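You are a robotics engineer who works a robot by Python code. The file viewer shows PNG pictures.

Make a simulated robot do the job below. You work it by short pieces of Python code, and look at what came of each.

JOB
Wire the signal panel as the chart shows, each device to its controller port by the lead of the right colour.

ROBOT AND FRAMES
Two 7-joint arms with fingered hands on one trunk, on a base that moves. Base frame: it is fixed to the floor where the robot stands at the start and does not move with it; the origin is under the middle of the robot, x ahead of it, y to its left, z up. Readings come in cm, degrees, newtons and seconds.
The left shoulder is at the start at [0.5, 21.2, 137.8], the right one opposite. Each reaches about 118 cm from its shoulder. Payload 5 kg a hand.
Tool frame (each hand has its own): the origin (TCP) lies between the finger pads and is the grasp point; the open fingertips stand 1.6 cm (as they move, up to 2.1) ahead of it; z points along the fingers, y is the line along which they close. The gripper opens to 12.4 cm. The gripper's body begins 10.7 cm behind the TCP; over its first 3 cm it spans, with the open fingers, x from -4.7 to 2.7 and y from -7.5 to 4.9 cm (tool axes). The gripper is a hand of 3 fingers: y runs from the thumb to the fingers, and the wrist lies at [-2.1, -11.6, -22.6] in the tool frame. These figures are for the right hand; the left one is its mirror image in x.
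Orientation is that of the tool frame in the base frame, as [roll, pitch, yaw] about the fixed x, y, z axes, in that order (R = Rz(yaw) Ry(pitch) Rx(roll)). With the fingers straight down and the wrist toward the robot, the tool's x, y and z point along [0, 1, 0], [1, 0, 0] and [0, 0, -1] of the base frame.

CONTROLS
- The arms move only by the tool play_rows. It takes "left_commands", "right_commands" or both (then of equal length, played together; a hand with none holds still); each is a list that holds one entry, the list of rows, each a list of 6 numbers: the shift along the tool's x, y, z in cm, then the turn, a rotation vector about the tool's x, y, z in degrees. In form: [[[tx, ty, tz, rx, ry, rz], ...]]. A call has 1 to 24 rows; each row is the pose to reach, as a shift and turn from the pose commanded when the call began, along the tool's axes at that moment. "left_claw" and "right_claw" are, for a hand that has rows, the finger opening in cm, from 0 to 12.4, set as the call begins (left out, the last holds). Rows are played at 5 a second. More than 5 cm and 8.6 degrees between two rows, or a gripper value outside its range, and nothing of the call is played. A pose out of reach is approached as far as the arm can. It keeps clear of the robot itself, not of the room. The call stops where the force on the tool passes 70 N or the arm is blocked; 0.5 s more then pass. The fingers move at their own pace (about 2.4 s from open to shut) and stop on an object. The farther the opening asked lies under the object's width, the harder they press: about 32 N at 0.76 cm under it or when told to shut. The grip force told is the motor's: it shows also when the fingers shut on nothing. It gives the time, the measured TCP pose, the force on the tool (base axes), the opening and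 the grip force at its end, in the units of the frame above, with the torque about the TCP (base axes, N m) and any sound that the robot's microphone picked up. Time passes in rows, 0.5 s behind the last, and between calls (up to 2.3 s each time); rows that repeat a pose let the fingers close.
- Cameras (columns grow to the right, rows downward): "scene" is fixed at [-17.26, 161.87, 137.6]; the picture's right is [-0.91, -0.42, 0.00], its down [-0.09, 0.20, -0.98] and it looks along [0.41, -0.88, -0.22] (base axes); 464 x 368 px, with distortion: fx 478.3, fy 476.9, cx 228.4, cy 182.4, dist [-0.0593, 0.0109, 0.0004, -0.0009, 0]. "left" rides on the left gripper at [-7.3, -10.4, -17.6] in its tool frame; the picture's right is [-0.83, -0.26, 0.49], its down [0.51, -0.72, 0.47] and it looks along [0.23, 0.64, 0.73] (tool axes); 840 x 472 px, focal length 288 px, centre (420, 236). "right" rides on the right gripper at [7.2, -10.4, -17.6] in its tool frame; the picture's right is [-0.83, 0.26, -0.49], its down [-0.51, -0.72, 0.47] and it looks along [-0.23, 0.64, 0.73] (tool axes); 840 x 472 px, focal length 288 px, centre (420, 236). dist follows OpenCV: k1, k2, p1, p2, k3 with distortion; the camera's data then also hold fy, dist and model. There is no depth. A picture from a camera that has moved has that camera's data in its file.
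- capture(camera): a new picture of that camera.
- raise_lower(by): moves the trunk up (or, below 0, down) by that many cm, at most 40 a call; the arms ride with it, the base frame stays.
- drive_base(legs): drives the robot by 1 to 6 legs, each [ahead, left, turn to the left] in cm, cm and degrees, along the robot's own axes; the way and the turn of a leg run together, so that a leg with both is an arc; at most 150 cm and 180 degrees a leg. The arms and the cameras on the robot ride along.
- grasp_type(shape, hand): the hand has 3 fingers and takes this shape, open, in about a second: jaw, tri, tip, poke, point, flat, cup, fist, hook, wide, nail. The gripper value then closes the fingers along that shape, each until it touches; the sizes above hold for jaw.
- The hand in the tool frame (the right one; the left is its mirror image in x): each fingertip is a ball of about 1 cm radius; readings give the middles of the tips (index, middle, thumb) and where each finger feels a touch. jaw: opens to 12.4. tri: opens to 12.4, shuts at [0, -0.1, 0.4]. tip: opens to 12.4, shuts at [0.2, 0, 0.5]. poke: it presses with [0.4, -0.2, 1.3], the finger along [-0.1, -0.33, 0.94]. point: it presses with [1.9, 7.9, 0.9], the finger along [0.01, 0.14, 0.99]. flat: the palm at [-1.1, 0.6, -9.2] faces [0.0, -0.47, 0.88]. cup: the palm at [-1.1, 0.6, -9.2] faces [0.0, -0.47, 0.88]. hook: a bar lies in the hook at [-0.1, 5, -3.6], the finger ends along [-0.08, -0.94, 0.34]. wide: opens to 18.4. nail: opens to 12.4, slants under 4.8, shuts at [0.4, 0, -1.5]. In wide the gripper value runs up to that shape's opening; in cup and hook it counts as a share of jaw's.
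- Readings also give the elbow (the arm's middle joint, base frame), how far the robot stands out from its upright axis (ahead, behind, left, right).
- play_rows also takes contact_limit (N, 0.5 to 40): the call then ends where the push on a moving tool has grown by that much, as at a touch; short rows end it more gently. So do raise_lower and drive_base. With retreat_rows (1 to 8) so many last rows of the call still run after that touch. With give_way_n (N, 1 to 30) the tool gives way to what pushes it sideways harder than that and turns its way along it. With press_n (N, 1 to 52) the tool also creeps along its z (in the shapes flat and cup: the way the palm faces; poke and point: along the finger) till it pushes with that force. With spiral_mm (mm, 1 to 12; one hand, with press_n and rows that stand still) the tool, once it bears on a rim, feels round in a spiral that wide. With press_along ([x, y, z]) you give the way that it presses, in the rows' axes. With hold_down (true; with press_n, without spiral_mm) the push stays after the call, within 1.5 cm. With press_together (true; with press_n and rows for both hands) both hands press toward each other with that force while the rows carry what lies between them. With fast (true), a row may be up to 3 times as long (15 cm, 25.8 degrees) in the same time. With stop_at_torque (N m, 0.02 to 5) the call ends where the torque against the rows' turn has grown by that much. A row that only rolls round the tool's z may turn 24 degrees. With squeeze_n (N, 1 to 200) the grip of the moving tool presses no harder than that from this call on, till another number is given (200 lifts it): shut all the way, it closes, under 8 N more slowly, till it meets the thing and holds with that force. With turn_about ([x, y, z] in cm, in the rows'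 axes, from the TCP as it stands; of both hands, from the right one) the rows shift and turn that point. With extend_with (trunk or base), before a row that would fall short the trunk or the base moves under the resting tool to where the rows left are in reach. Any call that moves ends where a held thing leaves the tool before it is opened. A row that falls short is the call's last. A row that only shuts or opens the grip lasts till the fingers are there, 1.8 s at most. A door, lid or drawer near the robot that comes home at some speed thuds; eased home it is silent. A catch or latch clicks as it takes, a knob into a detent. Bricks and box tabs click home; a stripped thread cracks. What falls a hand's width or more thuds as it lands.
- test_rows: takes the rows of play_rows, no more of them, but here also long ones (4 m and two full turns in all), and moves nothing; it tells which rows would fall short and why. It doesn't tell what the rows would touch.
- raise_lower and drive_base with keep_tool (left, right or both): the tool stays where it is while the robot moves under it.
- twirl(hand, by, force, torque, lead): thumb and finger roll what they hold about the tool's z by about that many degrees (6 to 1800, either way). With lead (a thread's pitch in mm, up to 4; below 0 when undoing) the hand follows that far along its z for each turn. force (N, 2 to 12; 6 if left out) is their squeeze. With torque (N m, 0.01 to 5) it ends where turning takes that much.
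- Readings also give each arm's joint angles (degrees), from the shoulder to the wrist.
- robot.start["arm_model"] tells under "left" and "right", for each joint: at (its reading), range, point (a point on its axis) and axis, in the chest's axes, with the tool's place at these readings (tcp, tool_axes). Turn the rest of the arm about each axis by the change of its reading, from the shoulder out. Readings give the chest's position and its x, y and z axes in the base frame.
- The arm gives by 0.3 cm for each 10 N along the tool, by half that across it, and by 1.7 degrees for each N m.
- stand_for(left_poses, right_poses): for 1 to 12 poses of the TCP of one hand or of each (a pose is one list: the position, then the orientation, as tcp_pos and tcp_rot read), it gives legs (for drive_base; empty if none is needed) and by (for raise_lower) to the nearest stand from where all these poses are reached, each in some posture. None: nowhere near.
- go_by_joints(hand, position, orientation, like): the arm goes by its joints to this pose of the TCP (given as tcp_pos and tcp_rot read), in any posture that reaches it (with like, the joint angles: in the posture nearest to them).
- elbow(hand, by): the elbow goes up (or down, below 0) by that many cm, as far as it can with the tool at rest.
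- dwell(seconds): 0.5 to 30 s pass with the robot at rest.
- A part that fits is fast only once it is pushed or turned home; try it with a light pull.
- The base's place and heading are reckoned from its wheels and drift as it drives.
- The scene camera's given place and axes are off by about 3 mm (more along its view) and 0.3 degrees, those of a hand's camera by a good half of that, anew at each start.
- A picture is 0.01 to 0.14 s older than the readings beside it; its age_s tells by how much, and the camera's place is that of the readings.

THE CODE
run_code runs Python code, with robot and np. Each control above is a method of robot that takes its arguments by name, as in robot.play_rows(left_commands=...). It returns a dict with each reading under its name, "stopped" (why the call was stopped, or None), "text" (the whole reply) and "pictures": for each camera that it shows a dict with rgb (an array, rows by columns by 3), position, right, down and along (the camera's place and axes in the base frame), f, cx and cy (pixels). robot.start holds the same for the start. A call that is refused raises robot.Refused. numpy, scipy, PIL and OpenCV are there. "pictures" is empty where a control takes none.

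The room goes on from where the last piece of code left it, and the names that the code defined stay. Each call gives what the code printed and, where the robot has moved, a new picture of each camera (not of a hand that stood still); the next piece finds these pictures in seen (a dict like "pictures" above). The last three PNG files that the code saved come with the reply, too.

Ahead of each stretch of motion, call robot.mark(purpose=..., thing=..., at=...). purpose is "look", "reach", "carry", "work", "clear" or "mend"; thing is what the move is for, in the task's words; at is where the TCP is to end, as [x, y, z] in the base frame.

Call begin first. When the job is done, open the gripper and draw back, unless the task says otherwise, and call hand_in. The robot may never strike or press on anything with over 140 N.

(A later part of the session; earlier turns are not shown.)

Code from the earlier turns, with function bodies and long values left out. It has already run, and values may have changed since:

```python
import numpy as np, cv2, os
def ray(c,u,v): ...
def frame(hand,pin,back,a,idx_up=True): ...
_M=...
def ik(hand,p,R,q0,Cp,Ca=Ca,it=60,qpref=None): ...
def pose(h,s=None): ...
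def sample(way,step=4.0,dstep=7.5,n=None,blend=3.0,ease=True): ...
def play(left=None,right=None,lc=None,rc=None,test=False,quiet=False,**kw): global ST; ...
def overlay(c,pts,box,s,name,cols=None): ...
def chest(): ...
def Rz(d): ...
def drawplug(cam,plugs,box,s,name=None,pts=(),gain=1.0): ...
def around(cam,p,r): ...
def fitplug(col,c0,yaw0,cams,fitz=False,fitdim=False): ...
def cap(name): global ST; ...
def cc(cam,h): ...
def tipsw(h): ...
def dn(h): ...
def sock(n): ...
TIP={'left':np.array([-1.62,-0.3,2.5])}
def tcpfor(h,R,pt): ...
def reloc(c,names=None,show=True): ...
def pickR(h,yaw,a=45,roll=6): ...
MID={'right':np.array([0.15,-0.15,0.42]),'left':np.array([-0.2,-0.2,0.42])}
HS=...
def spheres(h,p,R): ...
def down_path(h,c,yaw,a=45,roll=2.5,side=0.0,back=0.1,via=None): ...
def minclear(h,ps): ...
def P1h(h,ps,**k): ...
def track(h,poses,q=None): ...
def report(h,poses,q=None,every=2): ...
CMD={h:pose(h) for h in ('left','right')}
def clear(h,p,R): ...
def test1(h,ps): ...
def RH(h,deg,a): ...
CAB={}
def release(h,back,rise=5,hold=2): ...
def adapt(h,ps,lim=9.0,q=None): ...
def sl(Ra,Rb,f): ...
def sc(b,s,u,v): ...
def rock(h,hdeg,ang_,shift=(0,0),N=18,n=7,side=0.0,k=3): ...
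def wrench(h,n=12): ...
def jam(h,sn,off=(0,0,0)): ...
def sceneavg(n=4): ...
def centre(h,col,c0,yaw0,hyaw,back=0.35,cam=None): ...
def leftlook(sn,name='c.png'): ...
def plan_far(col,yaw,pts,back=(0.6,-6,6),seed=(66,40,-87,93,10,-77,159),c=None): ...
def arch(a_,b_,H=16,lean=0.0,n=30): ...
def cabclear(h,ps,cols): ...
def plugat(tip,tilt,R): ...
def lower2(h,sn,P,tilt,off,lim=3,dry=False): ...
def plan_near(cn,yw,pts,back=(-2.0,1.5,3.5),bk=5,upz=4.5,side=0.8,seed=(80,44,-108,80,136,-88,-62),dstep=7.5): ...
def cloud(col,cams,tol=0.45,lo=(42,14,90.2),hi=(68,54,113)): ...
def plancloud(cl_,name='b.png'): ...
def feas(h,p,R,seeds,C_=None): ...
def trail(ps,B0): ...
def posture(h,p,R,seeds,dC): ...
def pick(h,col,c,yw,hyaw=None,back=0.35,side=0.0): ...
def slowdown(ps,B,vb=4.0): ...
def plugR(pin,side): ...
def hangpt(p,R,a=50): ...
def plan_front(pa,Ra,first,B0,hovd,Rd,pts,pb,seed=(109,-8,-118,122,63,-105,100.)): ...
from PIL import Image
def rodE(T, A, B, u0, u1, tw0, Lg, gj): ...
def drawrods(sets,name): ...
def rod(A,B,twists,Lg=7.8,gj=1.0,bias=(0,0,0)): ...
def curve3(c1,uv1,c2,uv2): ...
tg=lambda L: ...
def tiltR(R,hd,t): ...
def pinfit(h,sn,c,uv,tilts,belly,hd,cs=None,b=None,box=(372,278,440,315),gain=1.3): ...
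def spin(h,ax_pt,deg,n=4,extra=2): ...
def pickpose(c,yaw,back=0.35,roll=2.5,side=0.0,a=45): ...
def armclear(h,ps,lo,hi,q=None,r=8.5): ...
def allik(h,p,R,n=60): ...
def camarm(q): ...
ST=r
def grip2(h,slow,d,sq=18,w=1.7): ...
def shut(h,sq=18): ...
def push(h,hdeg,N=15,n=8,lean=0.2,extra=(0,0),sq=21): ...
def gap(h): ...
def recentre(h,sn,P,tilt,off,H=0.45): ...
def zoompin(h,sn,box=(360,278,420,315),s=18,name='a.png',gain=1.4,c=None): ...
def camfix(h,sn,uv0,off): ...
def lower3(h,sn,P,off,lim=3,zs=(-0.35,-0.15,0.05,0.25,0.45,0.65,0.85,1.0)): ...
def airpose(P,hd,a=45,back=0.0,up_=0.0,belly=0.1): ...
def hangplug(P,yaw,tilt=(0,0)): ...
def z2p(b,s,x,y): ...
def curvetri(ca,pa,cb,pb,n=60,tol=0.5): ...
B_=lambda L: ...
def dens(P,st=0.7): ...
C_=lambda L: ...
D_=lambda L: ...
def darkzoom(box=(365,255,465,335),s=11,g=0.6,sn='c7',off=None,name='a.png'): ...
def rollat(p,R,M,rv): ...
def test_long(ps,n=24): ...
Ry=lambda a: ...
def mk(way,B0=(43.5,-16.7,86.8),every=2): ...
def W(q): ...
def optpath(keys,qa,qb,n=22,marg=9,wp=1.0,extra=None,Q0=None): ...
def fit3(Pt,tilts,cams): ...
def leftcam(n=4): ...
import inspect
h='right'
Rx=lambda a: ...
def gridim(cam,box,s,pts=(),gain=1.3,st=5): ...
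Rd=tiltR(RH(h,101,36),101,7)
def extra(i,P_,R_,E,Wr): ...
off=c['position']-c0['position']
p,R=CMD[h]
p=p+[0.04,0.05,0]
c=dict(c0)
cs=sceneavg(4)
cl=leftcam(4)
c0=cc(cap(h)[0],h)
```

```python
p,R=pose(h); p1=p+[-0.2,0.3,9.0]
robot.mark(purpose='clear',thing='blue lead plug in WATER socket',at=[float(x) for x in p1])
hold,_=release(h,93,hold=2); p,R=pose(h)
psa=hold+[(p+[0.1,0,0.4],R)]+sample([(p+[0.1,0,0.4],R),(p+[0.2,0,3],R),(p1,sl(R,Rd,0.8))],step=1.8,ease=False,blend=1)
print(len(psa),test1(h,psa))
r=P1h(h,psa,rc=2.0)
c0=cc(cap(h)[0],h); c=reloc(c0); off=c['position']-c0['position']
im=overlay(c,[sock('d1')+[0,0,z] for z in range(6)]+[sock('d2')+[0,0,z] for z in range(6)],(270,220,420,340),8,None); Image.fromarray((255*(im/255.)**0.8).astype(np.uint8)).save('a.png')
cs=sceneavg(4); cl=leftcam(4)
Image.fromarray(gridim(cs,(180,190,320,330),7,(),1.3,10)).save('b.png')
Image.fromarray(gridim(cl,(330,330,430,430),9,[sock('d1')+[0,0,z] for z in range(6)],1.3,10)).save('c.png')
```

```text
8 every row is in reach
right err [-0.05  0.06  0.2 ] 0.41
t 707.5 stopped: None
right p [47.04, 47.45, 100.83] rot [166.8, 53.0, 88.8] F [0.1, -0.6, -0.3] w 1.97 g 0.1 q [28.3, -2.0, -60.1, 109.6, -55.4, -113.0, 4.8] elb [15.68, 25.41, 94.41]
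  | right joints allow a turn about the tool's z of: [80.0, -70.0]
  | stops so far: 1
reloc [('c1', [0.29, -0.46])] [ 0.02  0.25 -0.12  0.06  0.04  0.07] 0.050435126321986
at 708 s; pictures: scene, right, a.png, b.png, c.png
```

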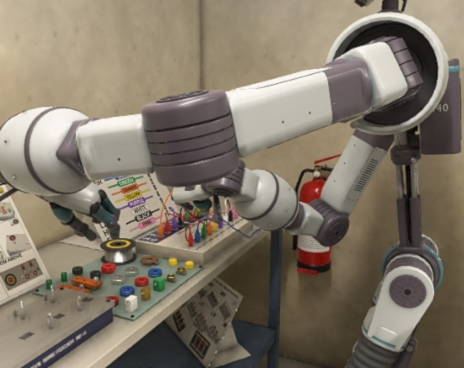

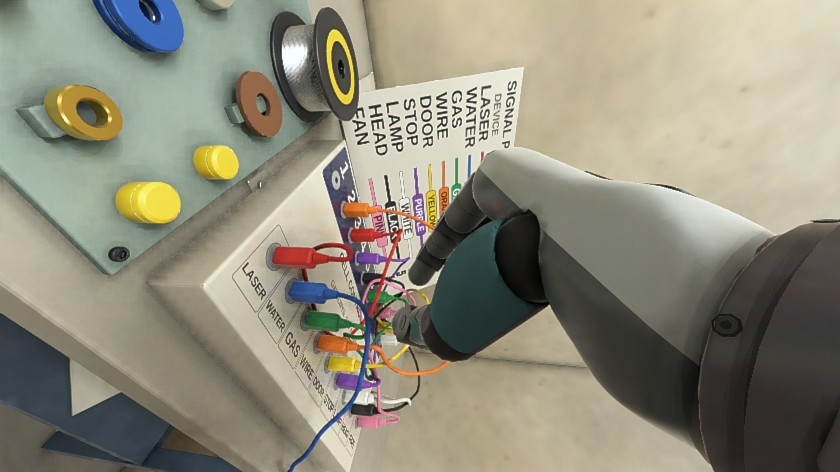

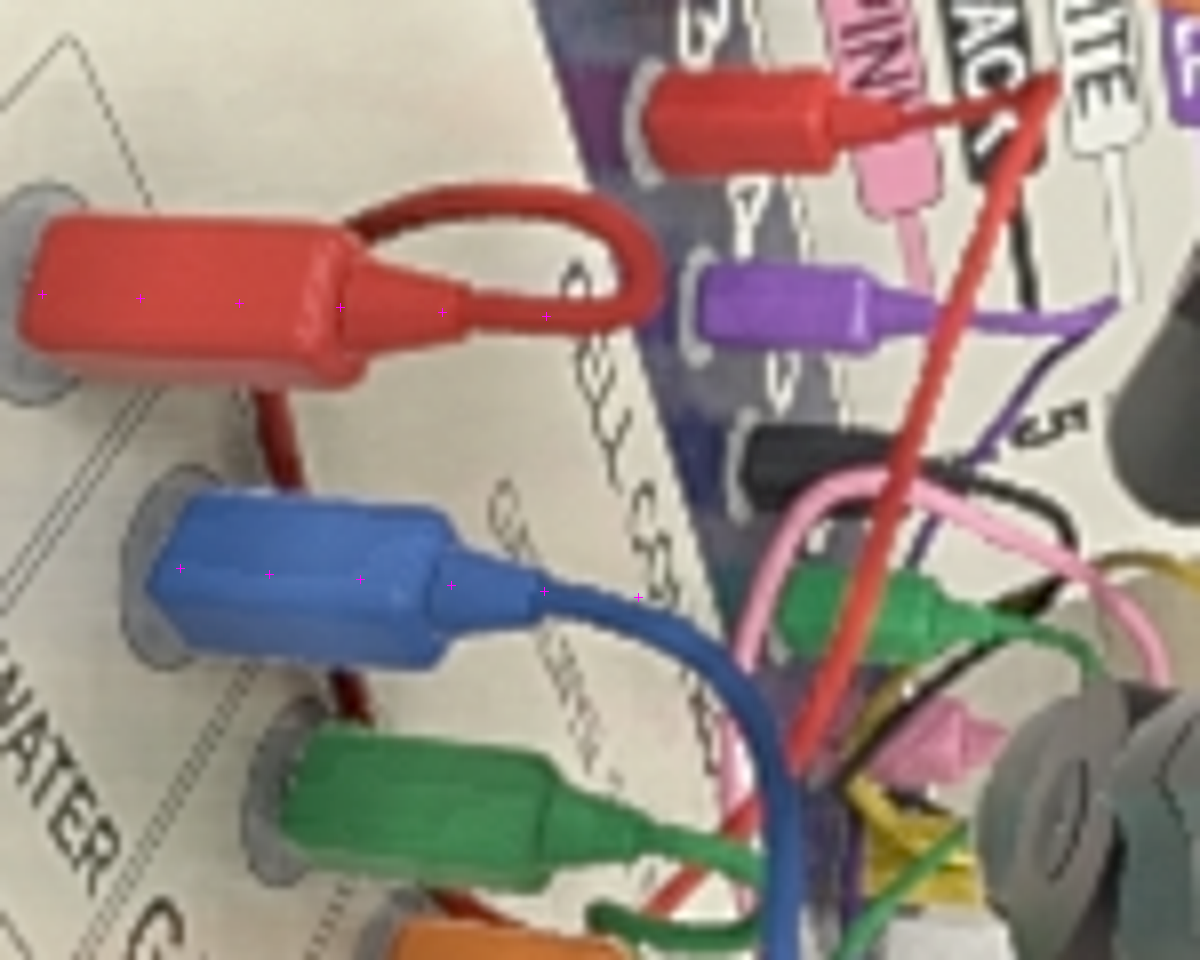

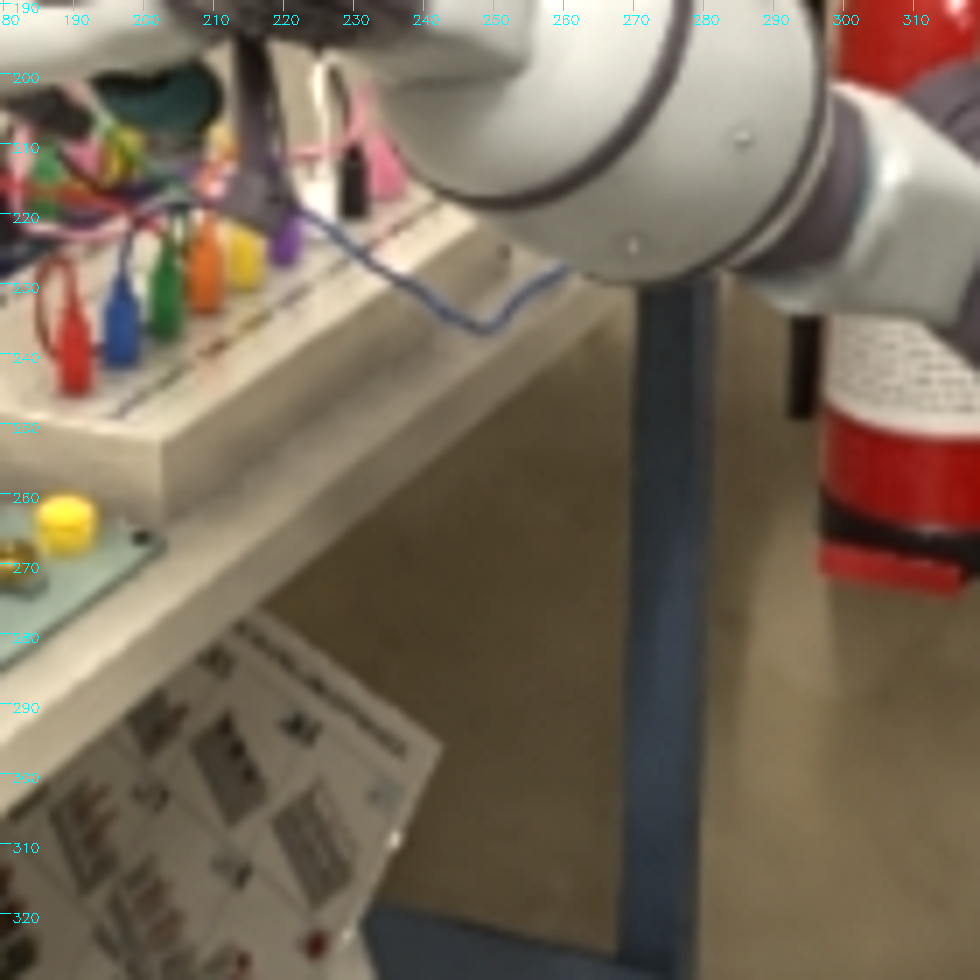

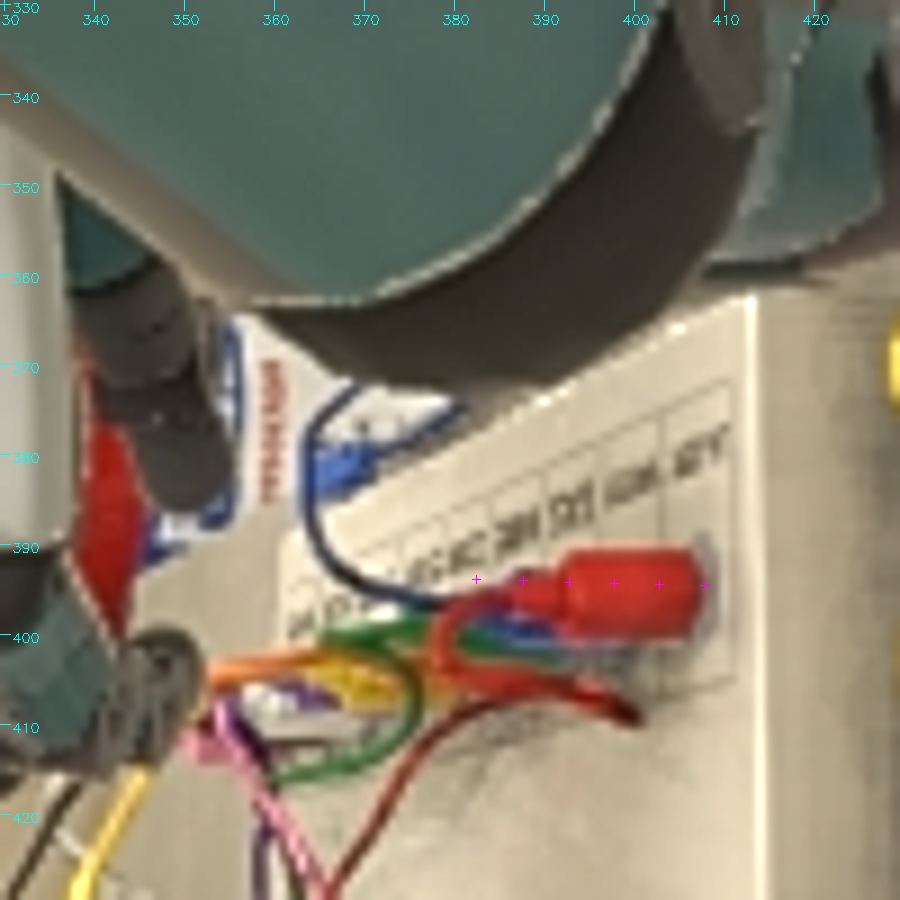

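```python
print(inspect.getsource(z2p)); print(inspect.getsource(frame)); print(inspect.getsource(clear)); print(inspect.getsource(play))
Pl=z2p(cl,367,381.2,86.9); print(Pl)
for u,v in [(248.5,236.5),(254,231),(260,228)]: print(z2p(cs,u,v,86.5))
print(_M['left']['rg']); print(HS.round(1))
```

```text
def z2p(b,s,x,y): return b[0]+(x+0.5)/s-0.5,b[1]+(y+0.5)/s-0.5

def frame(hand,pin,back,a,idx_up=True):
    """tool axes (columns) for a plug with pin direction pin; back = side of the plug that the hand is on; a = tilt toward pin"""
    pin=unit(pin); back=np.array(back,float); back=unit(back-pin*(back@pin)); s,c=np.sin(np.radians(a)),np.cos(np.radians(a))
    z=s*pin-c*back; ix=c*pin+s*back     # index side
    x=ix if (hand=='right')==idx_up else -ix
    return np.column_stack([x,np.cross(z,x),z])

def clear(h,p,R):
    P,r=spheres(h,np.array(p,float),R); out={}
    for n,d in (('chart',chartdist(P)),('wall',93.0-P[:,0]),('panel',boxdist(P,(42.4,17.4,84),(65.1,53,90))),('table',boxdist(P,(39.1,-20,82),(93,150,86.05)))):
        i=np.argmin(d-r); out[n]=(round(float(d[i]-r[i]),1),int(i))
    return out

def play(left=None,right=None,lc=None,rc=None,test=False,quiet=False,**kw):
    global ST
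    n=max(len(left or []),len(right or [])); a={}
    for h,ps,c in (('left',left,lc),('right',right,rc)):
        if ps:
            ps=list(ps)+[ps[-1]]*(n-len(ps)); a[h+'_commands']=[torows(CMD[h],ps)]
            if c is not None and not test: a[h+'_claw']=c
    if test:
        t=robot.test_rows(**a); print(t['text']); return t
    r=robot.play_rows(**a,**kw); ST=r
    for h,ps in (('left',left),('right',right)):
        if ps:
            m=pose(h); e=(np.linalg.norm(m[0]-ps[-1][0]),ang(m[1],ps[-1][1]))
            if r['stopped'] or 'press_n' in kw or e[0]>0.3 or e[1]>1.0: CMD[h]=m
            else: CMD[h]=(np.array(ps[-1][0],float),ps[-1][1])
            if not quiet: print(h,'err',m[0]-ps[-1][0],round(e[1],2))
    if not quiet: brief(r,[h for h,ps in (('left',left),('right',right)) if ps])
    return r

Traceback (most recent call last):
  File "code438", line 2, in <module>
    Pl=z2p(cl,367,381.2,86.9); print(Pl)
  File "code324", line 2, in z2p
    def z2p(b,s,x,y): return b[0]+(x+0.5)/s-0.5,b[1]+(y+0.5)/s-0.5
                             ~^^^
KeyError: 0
at 708 s; pictures: none, as the robot has not moved
```

```python
def onz(cam,u,v,z):
    o,d=ray(cam,u,v); return o+d*(z-o[2])/d[2]
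Pl=onz(cl,367,381.2,86.9); print(Pl)
for u,v in [(248.5,236.5),(254,231),(260,228)]: print(onz(cs,u,v,86.5))
for u,v in [(372,379.5),(380,375.5)]: print(onz(cl,u,v-0.8,86.6))
print(_M['left']['rg']); print(HS.round(1))
cl=leftcam(8)
Image.fromarray(np.hstack([drawplug(cl,[(Pl*[1,1,0]+[0,0,86.8],Rz(yw))],(352,368,384,394),16,None,gain=1.3) for yw in (-90,-75)])).save('a.png')
```

```text
[39.34 11.94 86.9 ]
[39.6  26.82 86.5 ]
[40.1  20.92 86.5 ]
[39.47 17.1  86.5 ]
[39.28 15.97 86.6 ]
[39.46 23.24 86.6 ]
[[ -66.  170.]
 [ -23.  147.]
 [-147.  147.]
 [   2.  144.]
 [-164.  164.]
 [-115.  115.]
 [-172.  172.]]
[[  0.   -2.4   0.4   1.2]
 [  0.   -3.4  -1.9   1.4]
 [  0.   -3.8  -3.5   1.2]
 [  0.   -4.1  -5.1   1.5]
 [  0.   -4.3  -8.5   2. ]
 [  0.   -4.5 -12.    2.3]
 [  0.2   2.3   0.5   1.2]
 [  0.3   3.4  -1.2   1.3]
 [  0.6   4.6  -3.8   1.3]
 [  0.8   4.5  -6.5   1.4]
 [  0.8   4.   -9.    1.8]
 [ -1.4   5.9  -3.3   1.3]
 [ -1.4   3.9  -3.4   1.1]
 [ -1.4   1.9  -3.5   1.2]
 [ -1.3  -0.4  -5.7   1. ]
 [ -1.6   4.8  -6.5   1.4]
 [ -1.8   4.   -9.    1.8]
 [  0.3   1.  -11.    2.4]
 [ -2.3   1.  -11.    2.4]
 [  0.3  -2.  -13.    2.4]
 [ -2.3  -2.  -13.    2.4]
 [ -2.   -7.  -16.5   4.2]
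 [ -2.1 -11.6 -22.6   5.5]
 [  7.4 -11.  -18.3   2.2]
 [  3.5  -9.  -17.5   1. ]]
at 708 s; pictures: a.png
```

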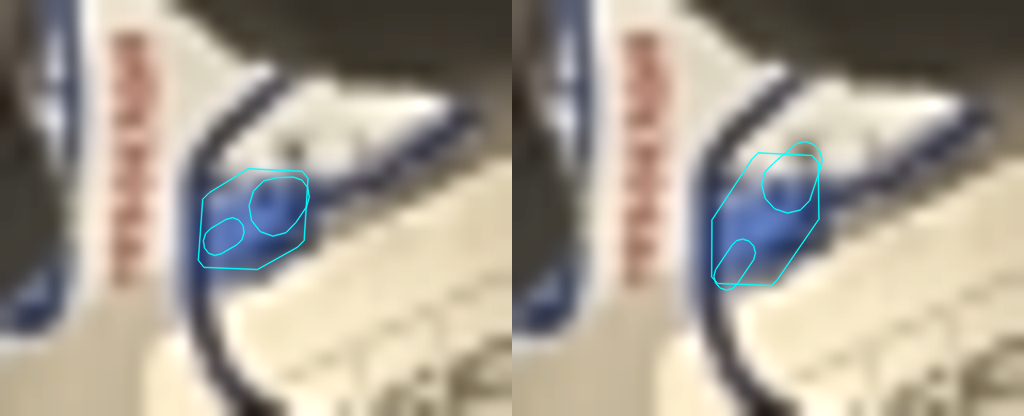

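```python
hl='left'; cp=np.array([39.4,12.0,86.8])
for a in (45,38,33):
    for ro in (0,-5,-10):
        Rp=pickR(hl,-90,a,ro); g=np.array([cp[0],cp[1],87.2])-Rp@MID[hl]
        print(a,ro,clear(hl,g,Rp),np.round(Rp[:,1],2))
Rp=pickR(hl,-90,36,-5); g=np.array([cp[0],cp[1],87.2])-Rp@MID[hl]
print('pick'); s1=allik(hl,g,Rp,40)
TIP[hl]=np.array([-2.0,-0.35,2.2])
for hd in (180,150,125):
    Rc=RH(hl,hd,36); pc=tcpfor(hl,Rc,sock('c1')); print('c1',hd,clear(hl,pc,Rc),cabclear(hl,[(pc,Rc)],['orange']),cabclear(hl,[(pc,Rc)],['redloop']),'cam',np.round(spheres(hl,pc,Rc)[0][23]),'wrist',np.round(spheres(hl,pc,Rc)[0][22])); s2=allik(hl,pc,Rc,30)
```

```text
45 0 {'chart': (26.3, 11), 'wall': (46.2, 11), 'panel': (-0.6, 15), 'table': (-0.2, 6)} [1. 0. 0.]
45 -5 {'chart': (26.5, 11), 'wall': (46.4, 11), 'panel': (-0.2, 15), 'table': (0.1, 6)} [1.   0.   0.09]
45 -10 {'chart': (26.8, 11), 'wall': (46.6, 11), 'panel': (0.2, 15), 'table': (0.3, 6)} [0.98 0.   0.17]
38 0 {'chart': (26.3, 11), 'wall': (46.2, 11), 'panel': (0.1, 15), 'table': (-0.2, 6)} [1. 0. 0.]
38 -5 {'chart': (26.6, 11), 'wall': (46.4, 11), 'panel': (0.5, 11), 'table': (0.1, 6)} [1.   0.   0.09]
38 -10 {'chart': (26.9, 11), 'wall': (46.6, 11), 'panel': (0.6, 11), 'table': (0.3, 6)} [0.98 0.   0.17]
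33 0 {'chart': (26.4, 11), 'wall': (46.2, 11), 'panel': (0.6, 15), 'table': (-0.2, 6)} [1. 0. 0.]
33 -5 {'chart': (26.7, 11), 'wall': (46.4, 11), 'panel': (0.7, 11), 'table': (0.1, 6)} [1.   0.   0.09]
33 -10 {'chart': (27.0, 11), 'wall': (46.7, 11), 'panel': (0.8, 11), 'table': (0.3, 6)} [0.98 0.   0.17]
pick
26 [ 12.   3. -54. 111. -13. -61.  70.] [ 3. 63. 90.]
33 [ 30.  12. -73. 111. -10. -66.  94.] [17. 70. 95.]
0 [-12. -23. -31. 111. -12. -53.  25.] [-14.  43.  96.]
33 [  61.   14. -103.  111.   -3.  -69.  128.] [ 34.  71. 110.]
18 [  82.    4. -124.  111.    3.  -70.  154.] [ 42.  63. 124.]
0 [ 103.  -17. -145.  111.    9.  -66. -172.] [ 42.  47. 140.]
c1 180 {'chart': (13.2, 6), 'wall': (31.8, 0), 'panel': (1.2, 6), 'table': (5.2, 6)} [1.4] [1.5] cam [40. 61. 98.] wrist [ 43.  62. 108.]
0 [  12.  -23.   16.  116.   30.  -83. -126.] [ 4. 45. 94.]
28 [ 15.  28. -24. 116.  41. -48. -77.] [ 6. 84. 96.]
28 [ 37.  49. -57. 116.  28. -31. -40.] [ 16.  97. 110.]
28 [ 53.  53. -77. 116.  15. -27. -18.] [ 20.  99. 117.]
28 [  71.   53. -100.  116.   -3.  -25.    9.] [ 25.  99. 124.]
28 [  86.   50. -118.  116.  -18.  -27.   32.] [ 29.  97. 130.]
11 [  99.   43. -136.  116.  -31.  -33.   55.] [ 33.  93. 137.]
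3 [  11.  -20.   14.  116. -149.   81.   56.] [ 3. 47. 93.]
15 [  33.   47.  -52.  116. -149.   33.  134.] [ 14.  96. 108.]
0 [  84.   50. -116.  116.  164.   27. -151.] [ 29.  98. 129.]
c1 150 {'chart': (12.3, 0), 'wall': (30.8, 0), 'panel': (1.2, 6), 'table': (5.2, 6)} [3.3] [1.1] cam [48. 69. 98.] wrist [ 51.  69. 108.]
3 [  24.  -20.   27.  104.   40. -112. -144.] [13. 48. 96.]
40 [  27.   40.  -32.  104.   88.  -52. -117.] [ 13.  92. 103.]
40 [  40.   49.  -53.  104.   99.  -38. -118.] [ 17.  97. 111.]
17 [  19.   -4.   11.  104. -124.   98.   49.] [10. 61. 92.]
40 [ 39.  49. -52. 104. -81.  38.  62.] [ 17.  97. 111.]
40 [ 71.  55. -95. 104. -48.  19.  43.] [ 24. 100. 125.]
29 [  88.   52. -118.  104.   -4.   13.    5.] [ 28.  99. 132.]
20 [  95.   49. -127.  104.   21.   14.  -17.] [ 30.  97. 135.]
4 [ 105.   43. -143.  104.   55.   21.  -45.] [ 33.  94. 140.]
c1 125 {'chart': (11.7, 0), 'wall': (28.2, 22), 'panel': (1.2, 6), 'table': (5.2, 6)} [4.4] [3.1] cam [58. 73. 98.] wrist [ 59.  71. 108.]
1 [  28.    2.    9.   90.   66. -114. -144.] [17. 65. 95.]
28 [  46.   44.  -51.   90.  116.  -66. -144.] [ 21.  94. 111.]
0 [ 106.   36. -147.   90. -159.  -46.  159.] [ 37.  89. 142.]
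9 [  28.   10.   -0.   90. -105.  106.   39.] [17. 71. 95.]
35 [ 34.  33. -29.  90. -80.  80.  40.] [ 18.  87. 103.]
54 [ 56.  48. -69.  90. -53.  58.  30.] [ 24.  96. 117.]
54 [ 71.  50. -91.  90. -38.  50.  21.] [ 27.  97. 124.]
29 [  90.   47. -118.   90.  -13.   44.    4.] [ 31.  95. 132.]
at 708 s; pictures: none, as the robot has not moved
```

```python
C,A=chest()
CAB['blue']=np.array([(47.6,46.7,94.5),(47.2,46,96.3),(46,44,97.3),(44,41,96.8),(42,36,93.5),(40.5,31,89.5),(39.6,26.8,86.5),(40.1,21,86.5),(39.5,16,86.6)])
# right arm
h='right'; rg=_M[h]['rg']; p,R=CMD[h]; qn=np.array(ST[h+'_joint angles'],float)
Re=Rz(25)@pickR(h,0,40,0); pe=np.array([56,-13,107.]); qe,ok=ik(h,pe,Re,np.array([18,27,-8,120,-20,-85,60.]),C,A); print(ok,qe)
def extra(i,P_,R_,E,Wr):
    S,rr=spheres(h,P_,R_); d=(np.linalg.norm(S[:,None]-CAB['orange'][None],axis=-1)-rr[:,None]).min(); return np.r_[max(0,4.5-d)*(1.5 if i>0 else 0)]
Q,T=optpath([p,(44.5,45,107),(44,32,109.5),(48,12,109),pe],qn,qe,n=14,marg=8,wp=0.6,extra=extra)
way=[W(q)[:2] for q in Q]; way[0]=(p,R)
psR=adapt(h,sample(way,step=4.4,dstep=8,blend=1.5),12); trR=report(h,psR,every=2); print(len(psR),test1(h,psR)); print(cabclear(h,psR,['orange','blue','yellow','black']))
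# left arm
h='left'; rg=_M[h]['rg']; CMD[h]=pose(h); p,R=CMD[h]; qn=np.array(ST[h+'_joint angles'],float)
Rp=pickR(h,-90,38,-5); gp=np.array([cp[0],cp[1],87.2])-Rp@MID[h]; pre=gp+np.array([-1.5,2.5,5.5])
qp,ok=ik(h,pre,Rp,np.array([25,10,-68,111,-10,-66,90.]),C,A); print(ok,qp,pre)
Q,T=optpath([p,(44,74,108),(39,54,107),(35.5,34,101),pre],qn,qp,n=20,marg=8,wp=0.6)
way=[W(q)[:2] for q in Q]; way[0]=(p,R); way[-1]=(pre,Rp)
psL=adapt(h,sample(way,step=4.4,dstep=8.3,blend=1.5),14); trL=report(h,psL,every=2); print(len(psL),test_long(psL)); print(cabclear(h,psL,['orange','blue','redloop']))
```

```text
True [  9.49  27.32  25.02 119.93  17.72 -79.98  67.28]
0 ok [ 47.  47. 102.] [  28.   -1.  -60.  113.  -56. -112.    7.] dq 4 E [15. 24. 94.] W [ 30.  60. 115.]
2 ok [ 45.  42. 107.] [  26.    4.  -58.  126.  -58. -110.   13.] dq 6 E [14. 20. 93.] W [ 26.  54. 120.]
4 ok [ 44.  33. 109.] [  23.    9.  -51.  134.  -60. -112.   19.] dq 4 E [12. 16. 93.] W [ 26.  47. 121.]
6 ok [ 45.  25. 109.] [  21.   13.  -41.  136.  -57. -112.   25.] dq 5 E [11. 12. 93.] W [ 29.  40. 122.]
8 ok [ 47.  16. 109.] [  18.   16.  -28.  136.  -50. -110.   33.] dq 7 E [ 9.  9. 93.] W [ 33.  32. 123.]
10 ok [ 49.   8. 109.] [  15.   18.  -13.  136.  -37. -104.   41.] dq 8 E [ 7.  7. 93.] W [ 35.  23. 124.]
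12 ok [ 52.  -0. 108.] [ 13.  18.   4. 134. -20. -95.  47.] dq 9 E [ 5.  5. 93.] W [ 36.  11. 124.]
14 ok [ 54.  -7. 107.] [ 13.  17.  19. 128.  -4. -88.  50.] dq 8 E [ 5.  6. 93.] W [ 37.   1. 124.]
16 ok [ 56. -12. 107.] [ 16.  15.  29. 122.   9. -84.  52.] dq 6 E [ 7.  6. 93.] W [ 37.  -7. 123.]
17 ok [ 56. -13. 107.] [ 17.  15.  32. 120.  12. -84.  53.] dq 3 E [ 7.  6. 94.] W [ 36.  -9. 123.]
{'chart': (26.9, 11, 0), 'wall': (34.4, 6, 17), 'panel': (10.1, 0, 0), 'table': (14.0, 0, 0)}
18 every row is in reach
[3.6, 5.8, 7.5, 5.4, 5.2, 6.7, 8.0, 8.1, 9.2, 10.8, 12.9, 15.5, 18.5, 21.4, 24.0, 26.5, 28.8, 30.0]
True [ 26.38  13.68 -67.15 119.77  -8.24 -69.24  87.57] [38.08 14.92 92.92]
0 ok [ 46.  87. 106.] [  69.   70.  -69.   84.  129. -112. -155.] dq 5 E [ 14. 107. 130.] W [ 58. 100. 124.]
2 ok [ 45.  81. 107.] [  70.   72.  -70.   99.  124.  -99. -134.] dq 11 E [ 13. 107. 131.] W [ 55.  91. 128.]
4 ok [ 44.  73. 108.] [  73.   71.  -71.  112.  116.  -89. -109.] dq 13 E [ 15. 107. 131.] W [ 51.  81. 131.]
6 ok [ 42.  65. 108.] [ 75.  66. -72. 122. 106. -81. -82.] dq 13 E [ 18. 105. 131.] W [ 46.  71. 132.]
8 ok [ 40.  58. 107.] [ 75.  61. -74. 130.  94. -74. -55.] dq 13 E [ 22. 103. 129.] W [ 42.  63. 132.]
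10 ok [ 38.  51. 106.] [ 73.  55. -76. 134.  81. -68. -30.] dq 12 E [ 25. 100. 127.] W [ 38.  58. 130.]
12 ok [ 37.  45. 104.] [ 69.  50. -76. 136.  68. -66.  -7.] dq 11 E [ 27.  97. 123.] W [ 36.  54. 128.]
14 ok [ 36.  39. 103.] [ 64.  44. -75. 136.  55. -65.  14.] dq 10 E [ 28.  94. 119.] W [ 34.  50. 125.]
16 ok [ 36.  34. 101.] [ 57.  39. -74. 135.  43. -67.  32.] dq 9 E [ 28.  90. 114.] W [ 32.  47. 123.]
18 ok [36. 30. 99.] [ 50.  34. -72. 133.  31. -68.  47.] dq 7 E [ 26.  87. 109.] W [ 30.  44. 119.]
20 ok [37. 25. 97.] [ 43.  28. -70. 130.  20. -70.  60.] dq 6 E [ 23.  82. 103.] W [ 29.  40. 116.]
22 ok [37. 21. 95.] [ 35.  22. -68. 126.   8. -71.  72.] dq 6 E [19. 77. 98.] W [ 27.  36. 113.]
24 ok [38. 16. 93.] [ 27.  15. -66. 121.  -5. -70.  83.] dq 6 E [14. 72. 94.] W [ 26.  32. 109.]
25 ok [38. 15. 93.] [ 25.  13. -66. 120.  -8. -69.  86.] dq 3 E [13. 71. 94.] W [ 25.  30. 108.]
{'chart': (25.1, 22, 0), 'wall': (29.6, 22, 0), 'panel': (3.2, 6, 24), 'table': (5.6, 6, 25)}
26 left hand would fall short: row 7, 8, 9, 10, 11, 12, 13, 14, 15, 16, 17, 18, 19, 20, 21, 22, 23, 24 (row 7: the arm would meet the other arm; short by 5.3 cm and 9.0 degrees; the last pose is in reach with the trunk moved by -15.0 cm; with extend_with the robot looks for a place from which the rows are in reach)
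left fingertips at the last pose, as now bent (base frame): [[40.9, 14.4, 92.9], [37.5, 19.3, 96.7], [35.6, 14.6, 92.6]]
[37.0, 34.1, 31.0, 27.8, 24.4, 21.1, 18.1, 15.5, 13.8, 12.6, 10.8, 9.5, 8.3, 7.9, 8.4, 8.2, 8.3, 8.6, 8.3, 8.2, 8.4, 8.3, 7.7, 6.6, 5.6, 5.3]
at 708 s; pictures: scene
```

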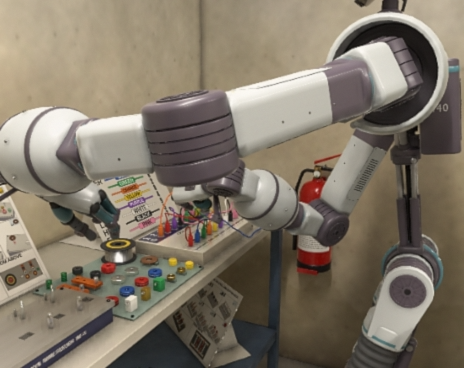

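```python
pre=gp+np.array([-1.5,5.5,4.5])
qp,ok=ik(h,pre,Rp,np.array([25,10,-68,111,-10,-66,90.]),C,A); print(ok,qp,pre,clear(h,pre,Rp),cabclear(h,[(pre,Rp)],['blue']))
Q,T=optpath([p,(44,74,108),(39,54,107),(35.5,35,100.5),pre],qn,qp,n=20,marg=8,wp=0.6,Q0=Q[1:-1])
way=[W(q)[:2] for q in Q]; way[0]=(p,R); way[-1]=(pre,Rp)
psL=adapt(h,sample(way,step=4.4,dstep=8.3,blend=1.5),14); trL=track(h,psL); print(len(psL),all(t['ok'] for t in trL),minclear(h,psL),min(cabclear(h,psL,['orange','blue','redloop'])))
lag=4; L1=[CMD['left']]*lag+psL[:24-lag]
def armpts(hh,ps_,tr_,i):
    i=int(np.clip(i,0,len(ps_)-1)); S,rr=spheres(hh,*ps_[i]); t=tr_[i]; F=np.array([t['E']*(1-f)+t['W']*f for f in np.linspace(0,1,7)]); return np.vstack([S,F]),np.r_[rr,[8.5]*7]
ds=[]
for k in range(len(psL)+lag):
    Sa,ra=armpts('right',psR,trR,k); Sb,rb=armpts('left',psL,trL,k-lag); ds.append(round(float((np.linalg.norm(Sa[:,None]-Sb[None],axis=-1)-ra[:,None]-rb[None]).min())))
print(ds)
t=play(L1,psR,test=True)
```

```text
True [ 25.47  17.57 -66.43 121.59  -7.47 -67.15  87.85] [38.08 17.92 91.92] {'chart': (28.9, 11), 'wall': (47.9, 11), 'panel': (1.5, 6), 'table': (4.6, 6)} [4.3]
26 True {'chart': (25.1, 22, 0), 'wall': (29.6, 22, 0), 'panel': (1.5, 6, 25), 'table': (4.6, 6, 25)} 4.3
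[19, 23, 27, 30, 33, 32, 32, 31, 31, 30, 30, 31, 33, 34, 35, 35, 34, 33, 31, 29, 28, 27, 26, 25, 24, 22, 20, 17, 15, 14]
every row is in reach
left fingertips at the last pose, as now bent (base frame): [[38.4, 27.8, 97.8], [37.2, 32.3, 103.1], [34.3, 31.2, 97.3]]
right fingertips at the last pose, as now bent (base frame): [[57.4, -14.6, 107.1], [51.8, -14.6, 110.9], [55.5, -11.0, 107.0]]
at 708 s; pictures: scene
```

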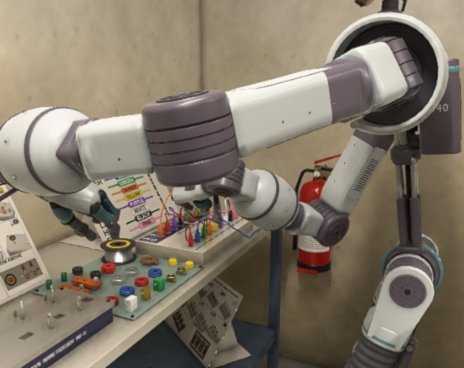

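```python
robot.mark(purpose='reach',thing='loose plug of the blue lead (left hand; the right hand makes room)',at=[float(x) for x in gp])
r=play(L1,psR,lc=2.6,rc=3.5)
rest=psL[24-lag:]; t_=test1('left',rest); print(t_)
if not r['stopped'] and t_.startswith('every'):
    r=P1h('left',rest)
    cL=cc(cap('left')[0],'left'); cs=sceneavg(4)
    drawplug(cL,[(cp,Rz(-90))],around(cL,cp,55),8,'a.png',gain=1.3,pts=tipsw('left'))
    drawplug(cs,[(cp,Rz(-90))],around(cs,cp,20),20,'b.png',gain=1.3)
```

```text
left err [ 0.16 -0.08  0.04] 0.5
right err [0.34 0.1  0.34] 0.43
t 713.6 stopped: None
left p [36.45, 29.63, 97.89] rot [172.6, 13.9, 50.2] F [-0.3, -0.1, -0.5] w 2.47 g 0.1 q [47.3, 34.5, -71.9, 132.8, 26.7, -66.9, 54.0] elb [24.43, 87.22, 107.41]
right p [56.34, -12.9, 107.34] rot [179.9, -39.6, 25.2] F [0.8, 0.3, 0.7] w 3.23 g 0.0 q [18.9, 12.6, 33.1, 119.7, 10.4, -85.2, 49.1] elb [9.17, 8.23, 93.51]
  | left joints allow a turn about the tool's z of: [240.0, -60.0]
  | right joints allow a turn about the tool's z of: [60.0, -240.0]
  | stops so far: 1
every row is in reach
left err [ 0.17 -0.37  0.1 ] 0.47
t 715.3 stopped: None
left p [38.25, 17.55, 92.02] rot [173.2, 38.1, 85.7] F [1.1, -0.4, -0.6] w 2.48 g 0.1 q [25.1, 17.0, -66.1, 121.0, -7.8, -66.5, 87.4] elb [13.01, 73.85, 94.27]
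  | left joints allow a turn about the tool's z of: [340.0, -70.0]
  | stops so far: 1
at 715 s; pictures: scene, right, left, a.png, b.png
```

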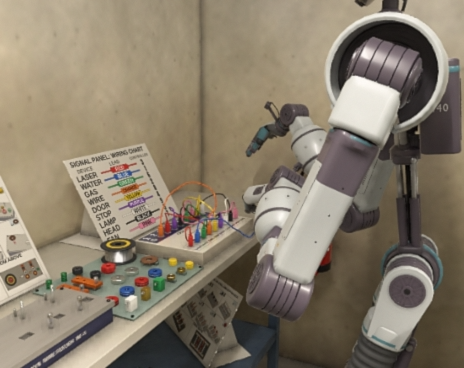

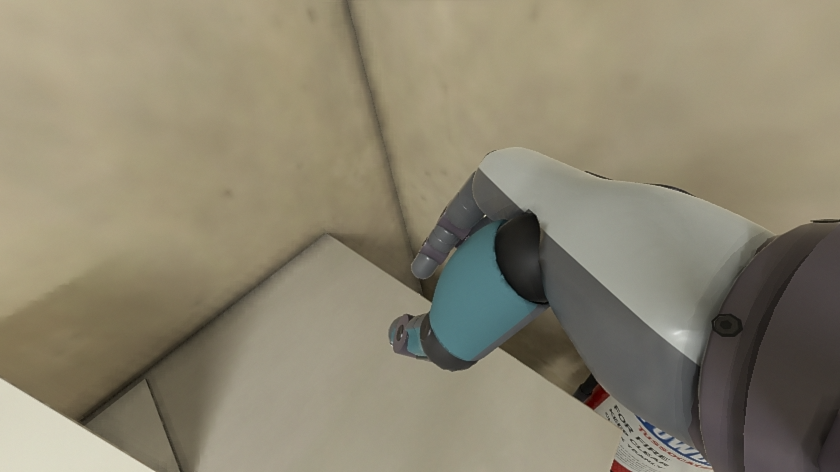

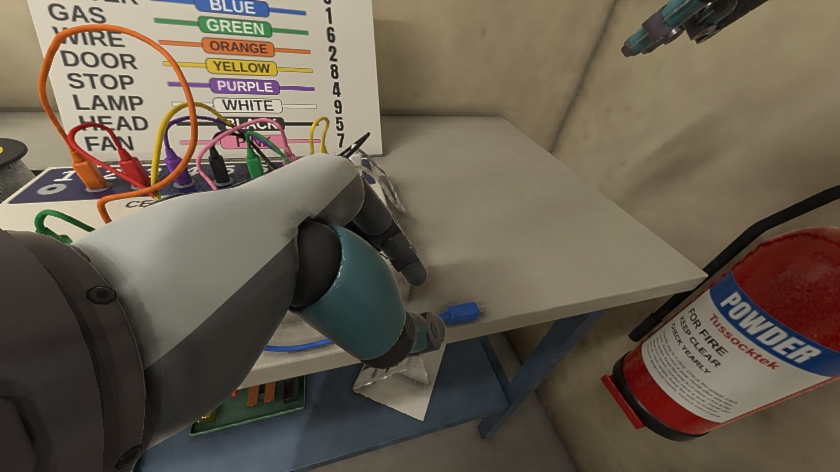

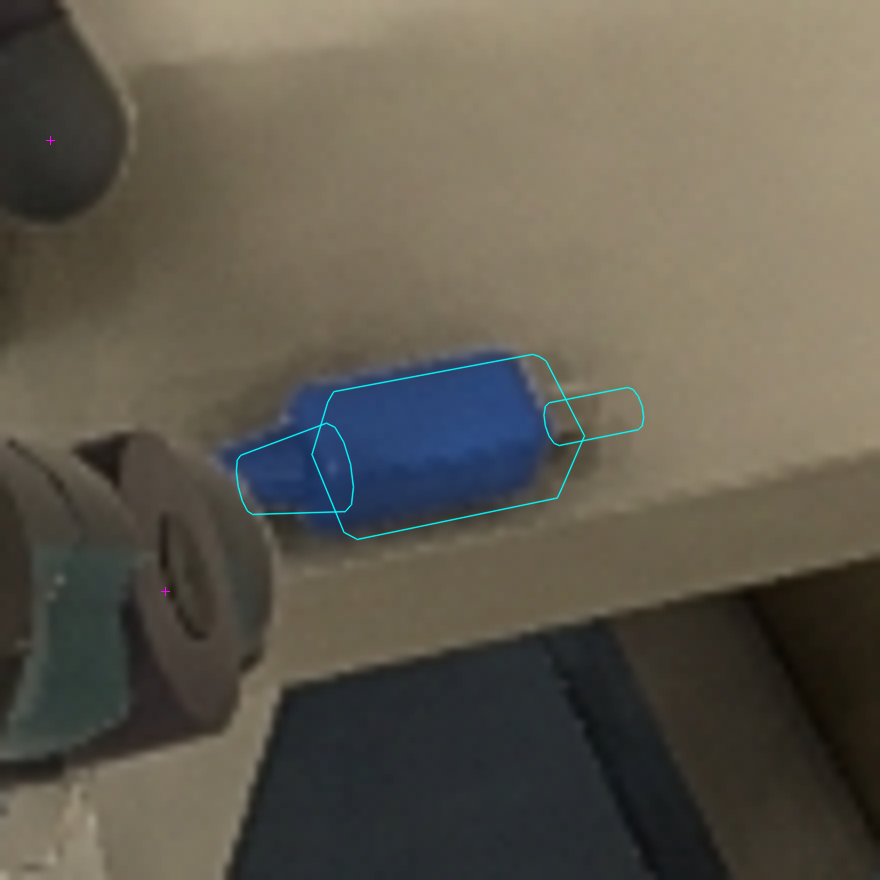

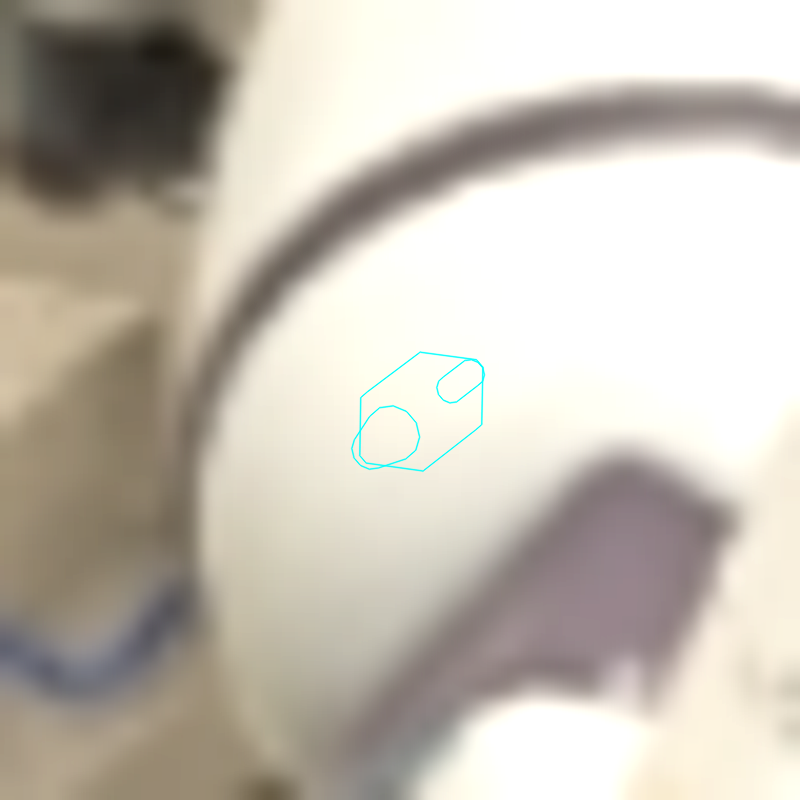

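```python
for z in (86.7,86.85):
    c_,y_,_=fitplug('blue',np.array([39.55,12.4,z]),-90,[cL]); print(c_,y_)
cp2,yp,_=fitplug('blue',np.array([39.55,12.4,86.78]),-90,[cL])
b=around(cL,cp,55); print(b)
for x,y in [(300,573),(880,449)]:
    u,v=z2p(b,8,x,y); print(onz(cL,u,v,86.12))
drawplug(cL,[(cp2,Rz(yp))],around(cL,cp2,35),12,'a.png',gain=1.3,pts=[[x,y,86.12] for x in (38.6,38.85,39.1) for y in (9,12,15)])
print(np.array(tipsw('left')), ST['left_fingertips'])
for a in (40,37,34):
    for ro in (-3,-6):
        R_=pickR('left',yp,a,ro); g=np.array([cp2[0],cp2[1],87.15])-R_@MID['left']; print(a,ro,clear('left',g,R_))
```

```text
[39.63 12.24 86.7 ] -89.55199270315185
[39.55 12.31 86.85] -89.5597258542923
(411, 258, 521, 368)
[38.56 14.03 86.12]
[38.59  6.32 86.12]
[[40.55 17.04 91.98]
 [37.51 22.06 95.62]
 [35.84 17.26 91.47]] [[-0.24, 2.29, 0.51], [1.27, -0.41, -5.66], [-0.03, -2.45, 0.43]]
40 -3 {'chart': (26.3, 11), 'wall': (46.1, 11), 'panel': (0.2, 15), 'table': (-0.1, 6)}
40 -6 {'chart': (26.5, 11), 'wall': (46.3, 11), 'panel': (0.2, 11), 'table': (0.1, 6)}
37 -3 {'chart': (26.3, 11), 'wall': (46.2, 11), 'panel': (0.3, 11), 'table': (-0.1, 6)}
37 -6 {'chart': (26.5, 11), 'wall': (46.3, 11), 'panel': (0.3, 11), 'table': (0.0, 6)}
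34 -3 {'chart': (26.4, 11), 'wall': (46.2, 11), 'panel': (0.4, 11), 'table': (-0.1, 6)}
34 -6 {'chart': (26.5, 11), 'wall': (46.3, 11), 'panel': (0.4, 11), 'table': (0.0, 6)}
at 715 s; pictures: a.png
```

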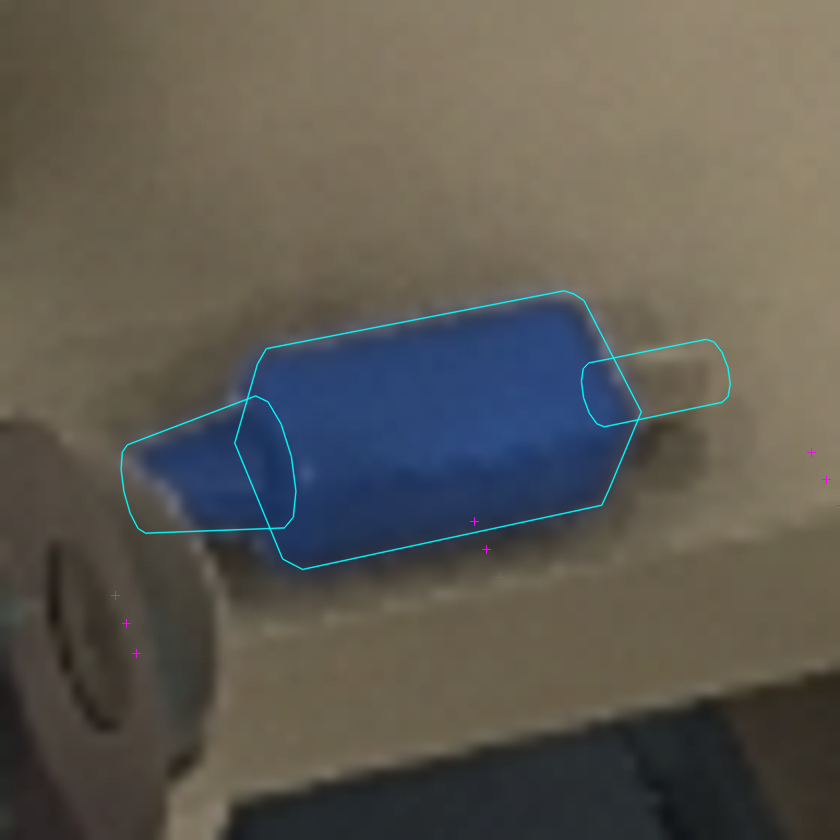

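```python
h='left'; cp=cp2.copy()
fast,slow=down_path(h,cp,yp,a=38,back=0.1,roll=-2.5,side=0.05); print(len(fast),test1(h,fast+slow),minclear(h,fast+slow))
r=P1h(h,fast,lc=2.2)
c_=cc(cap(h)[0],h); drawplug(c_,[(cp,Rz(yp))],(375,255,475,345),10,'a.png',pts=tipsw(h),gain=1.4); print(np.array(tipsw(h))-cp)
```

```text
4 every row is in reach {'chart': (26.2, 11, 9), 'wall': (46.1, 11, 2), 'panel': (0.1, 11, 4), 'table': (-0.3, 6, 9)}
left err [0.07 0.35 0.43] 1.04
t 716.6 stopped: None
left p [39.89, 13.15, 88.85] rot [175.6, 37.6, 87.9] F [0.5, 0.2, 9.6] w 2.3 g 0.1 q [25.9, 11.3, -66.8, 112.6, -8.5, -65.2, 88.1] elb [13.45, 68.93, 93.73]
  | left_touch: [-, [2.46, 4.03, -3.04], -]
  | left joints allow a turn about the tool's z of: [350.0, -90.0]
  | stops so far: 1
[[ 2.41  0.44  1.92]
 [-0.35  5.32  5.63]
 [-1.82  0.65  1.73]]
at 717 s; pictures: scene, left, a.png
```

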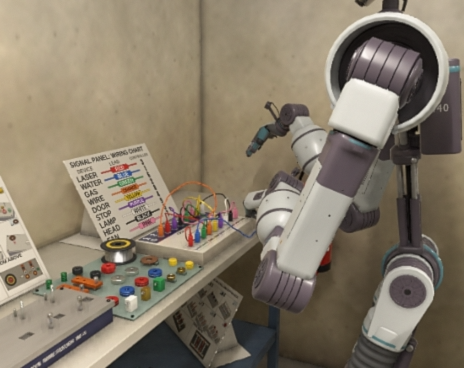

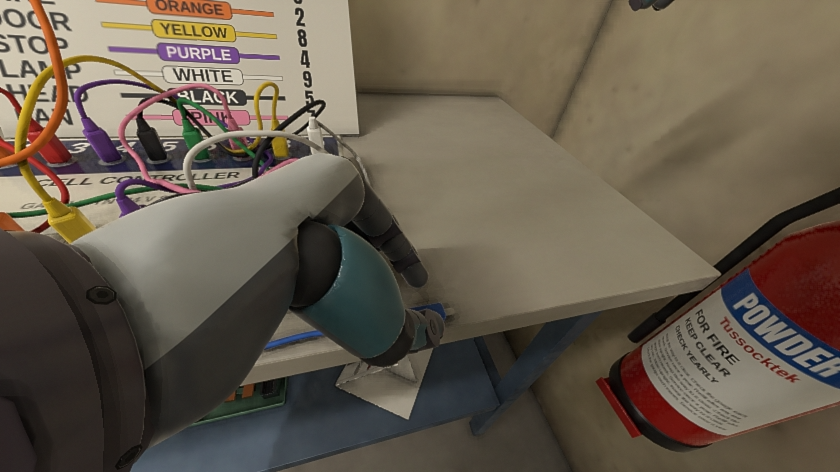

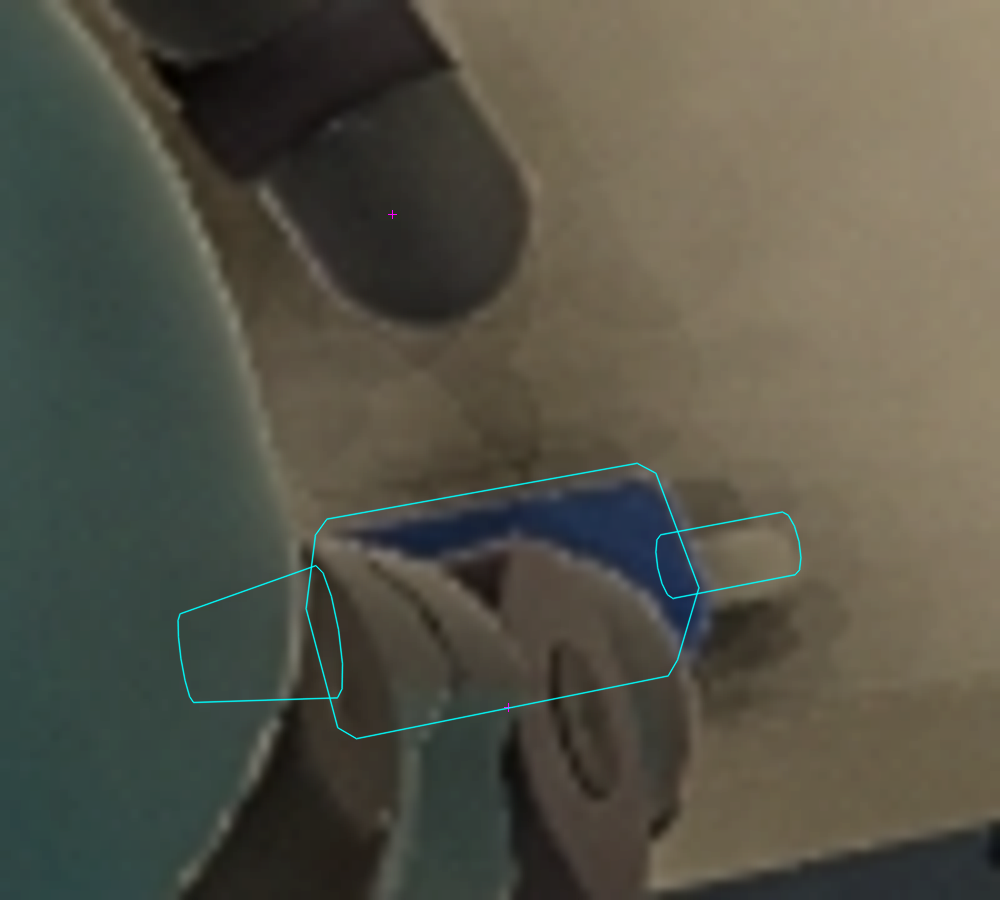

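```python
p,R=pose(h); print('contact',p+R@np.array([2.46,4.03,-3.04]),'tips',np.array(tipsw(h)),clear(h,p,R))
cs=sceneavg(4)
Image.fromarray(gridim(cs,(150,190,270,275),9,[(42.4,17.4,90),(42.4,53,90),(42.4,53,86.2),(42.4,17.4,86.2),sock('d9'),sock('d1'),sock('c1')],1.2,10)).save('a.png')
try:
    cr_=reloc(c_); print(cr_['position']-c_['position'])
except Exception as e: print('reloc',e)
drawplug(c_,[(sock(s)+[0,0,1.5],plugat(sock(s)-[0,0,1.0],(0,0),R)[1]) for s in ('c4','c5','c6','c8','c9','d5')],(30,90,350,250),3.5,'b.png',gain=1.3)
```

```text
contact [43.82 17.   90.  ] tips [[42.   12.72 88.7 ]
 [39.24 17.59 92.41]
 [37.77 12.93 88.51]] {'chart': (26.5, 11), 'wall': (46.1, 11), 'panel': (0.1, 11), 'table': (1.4, 6)}
no sockets
[0. 0. 0.]
at 717 s; pictures: a.png, b.png
```

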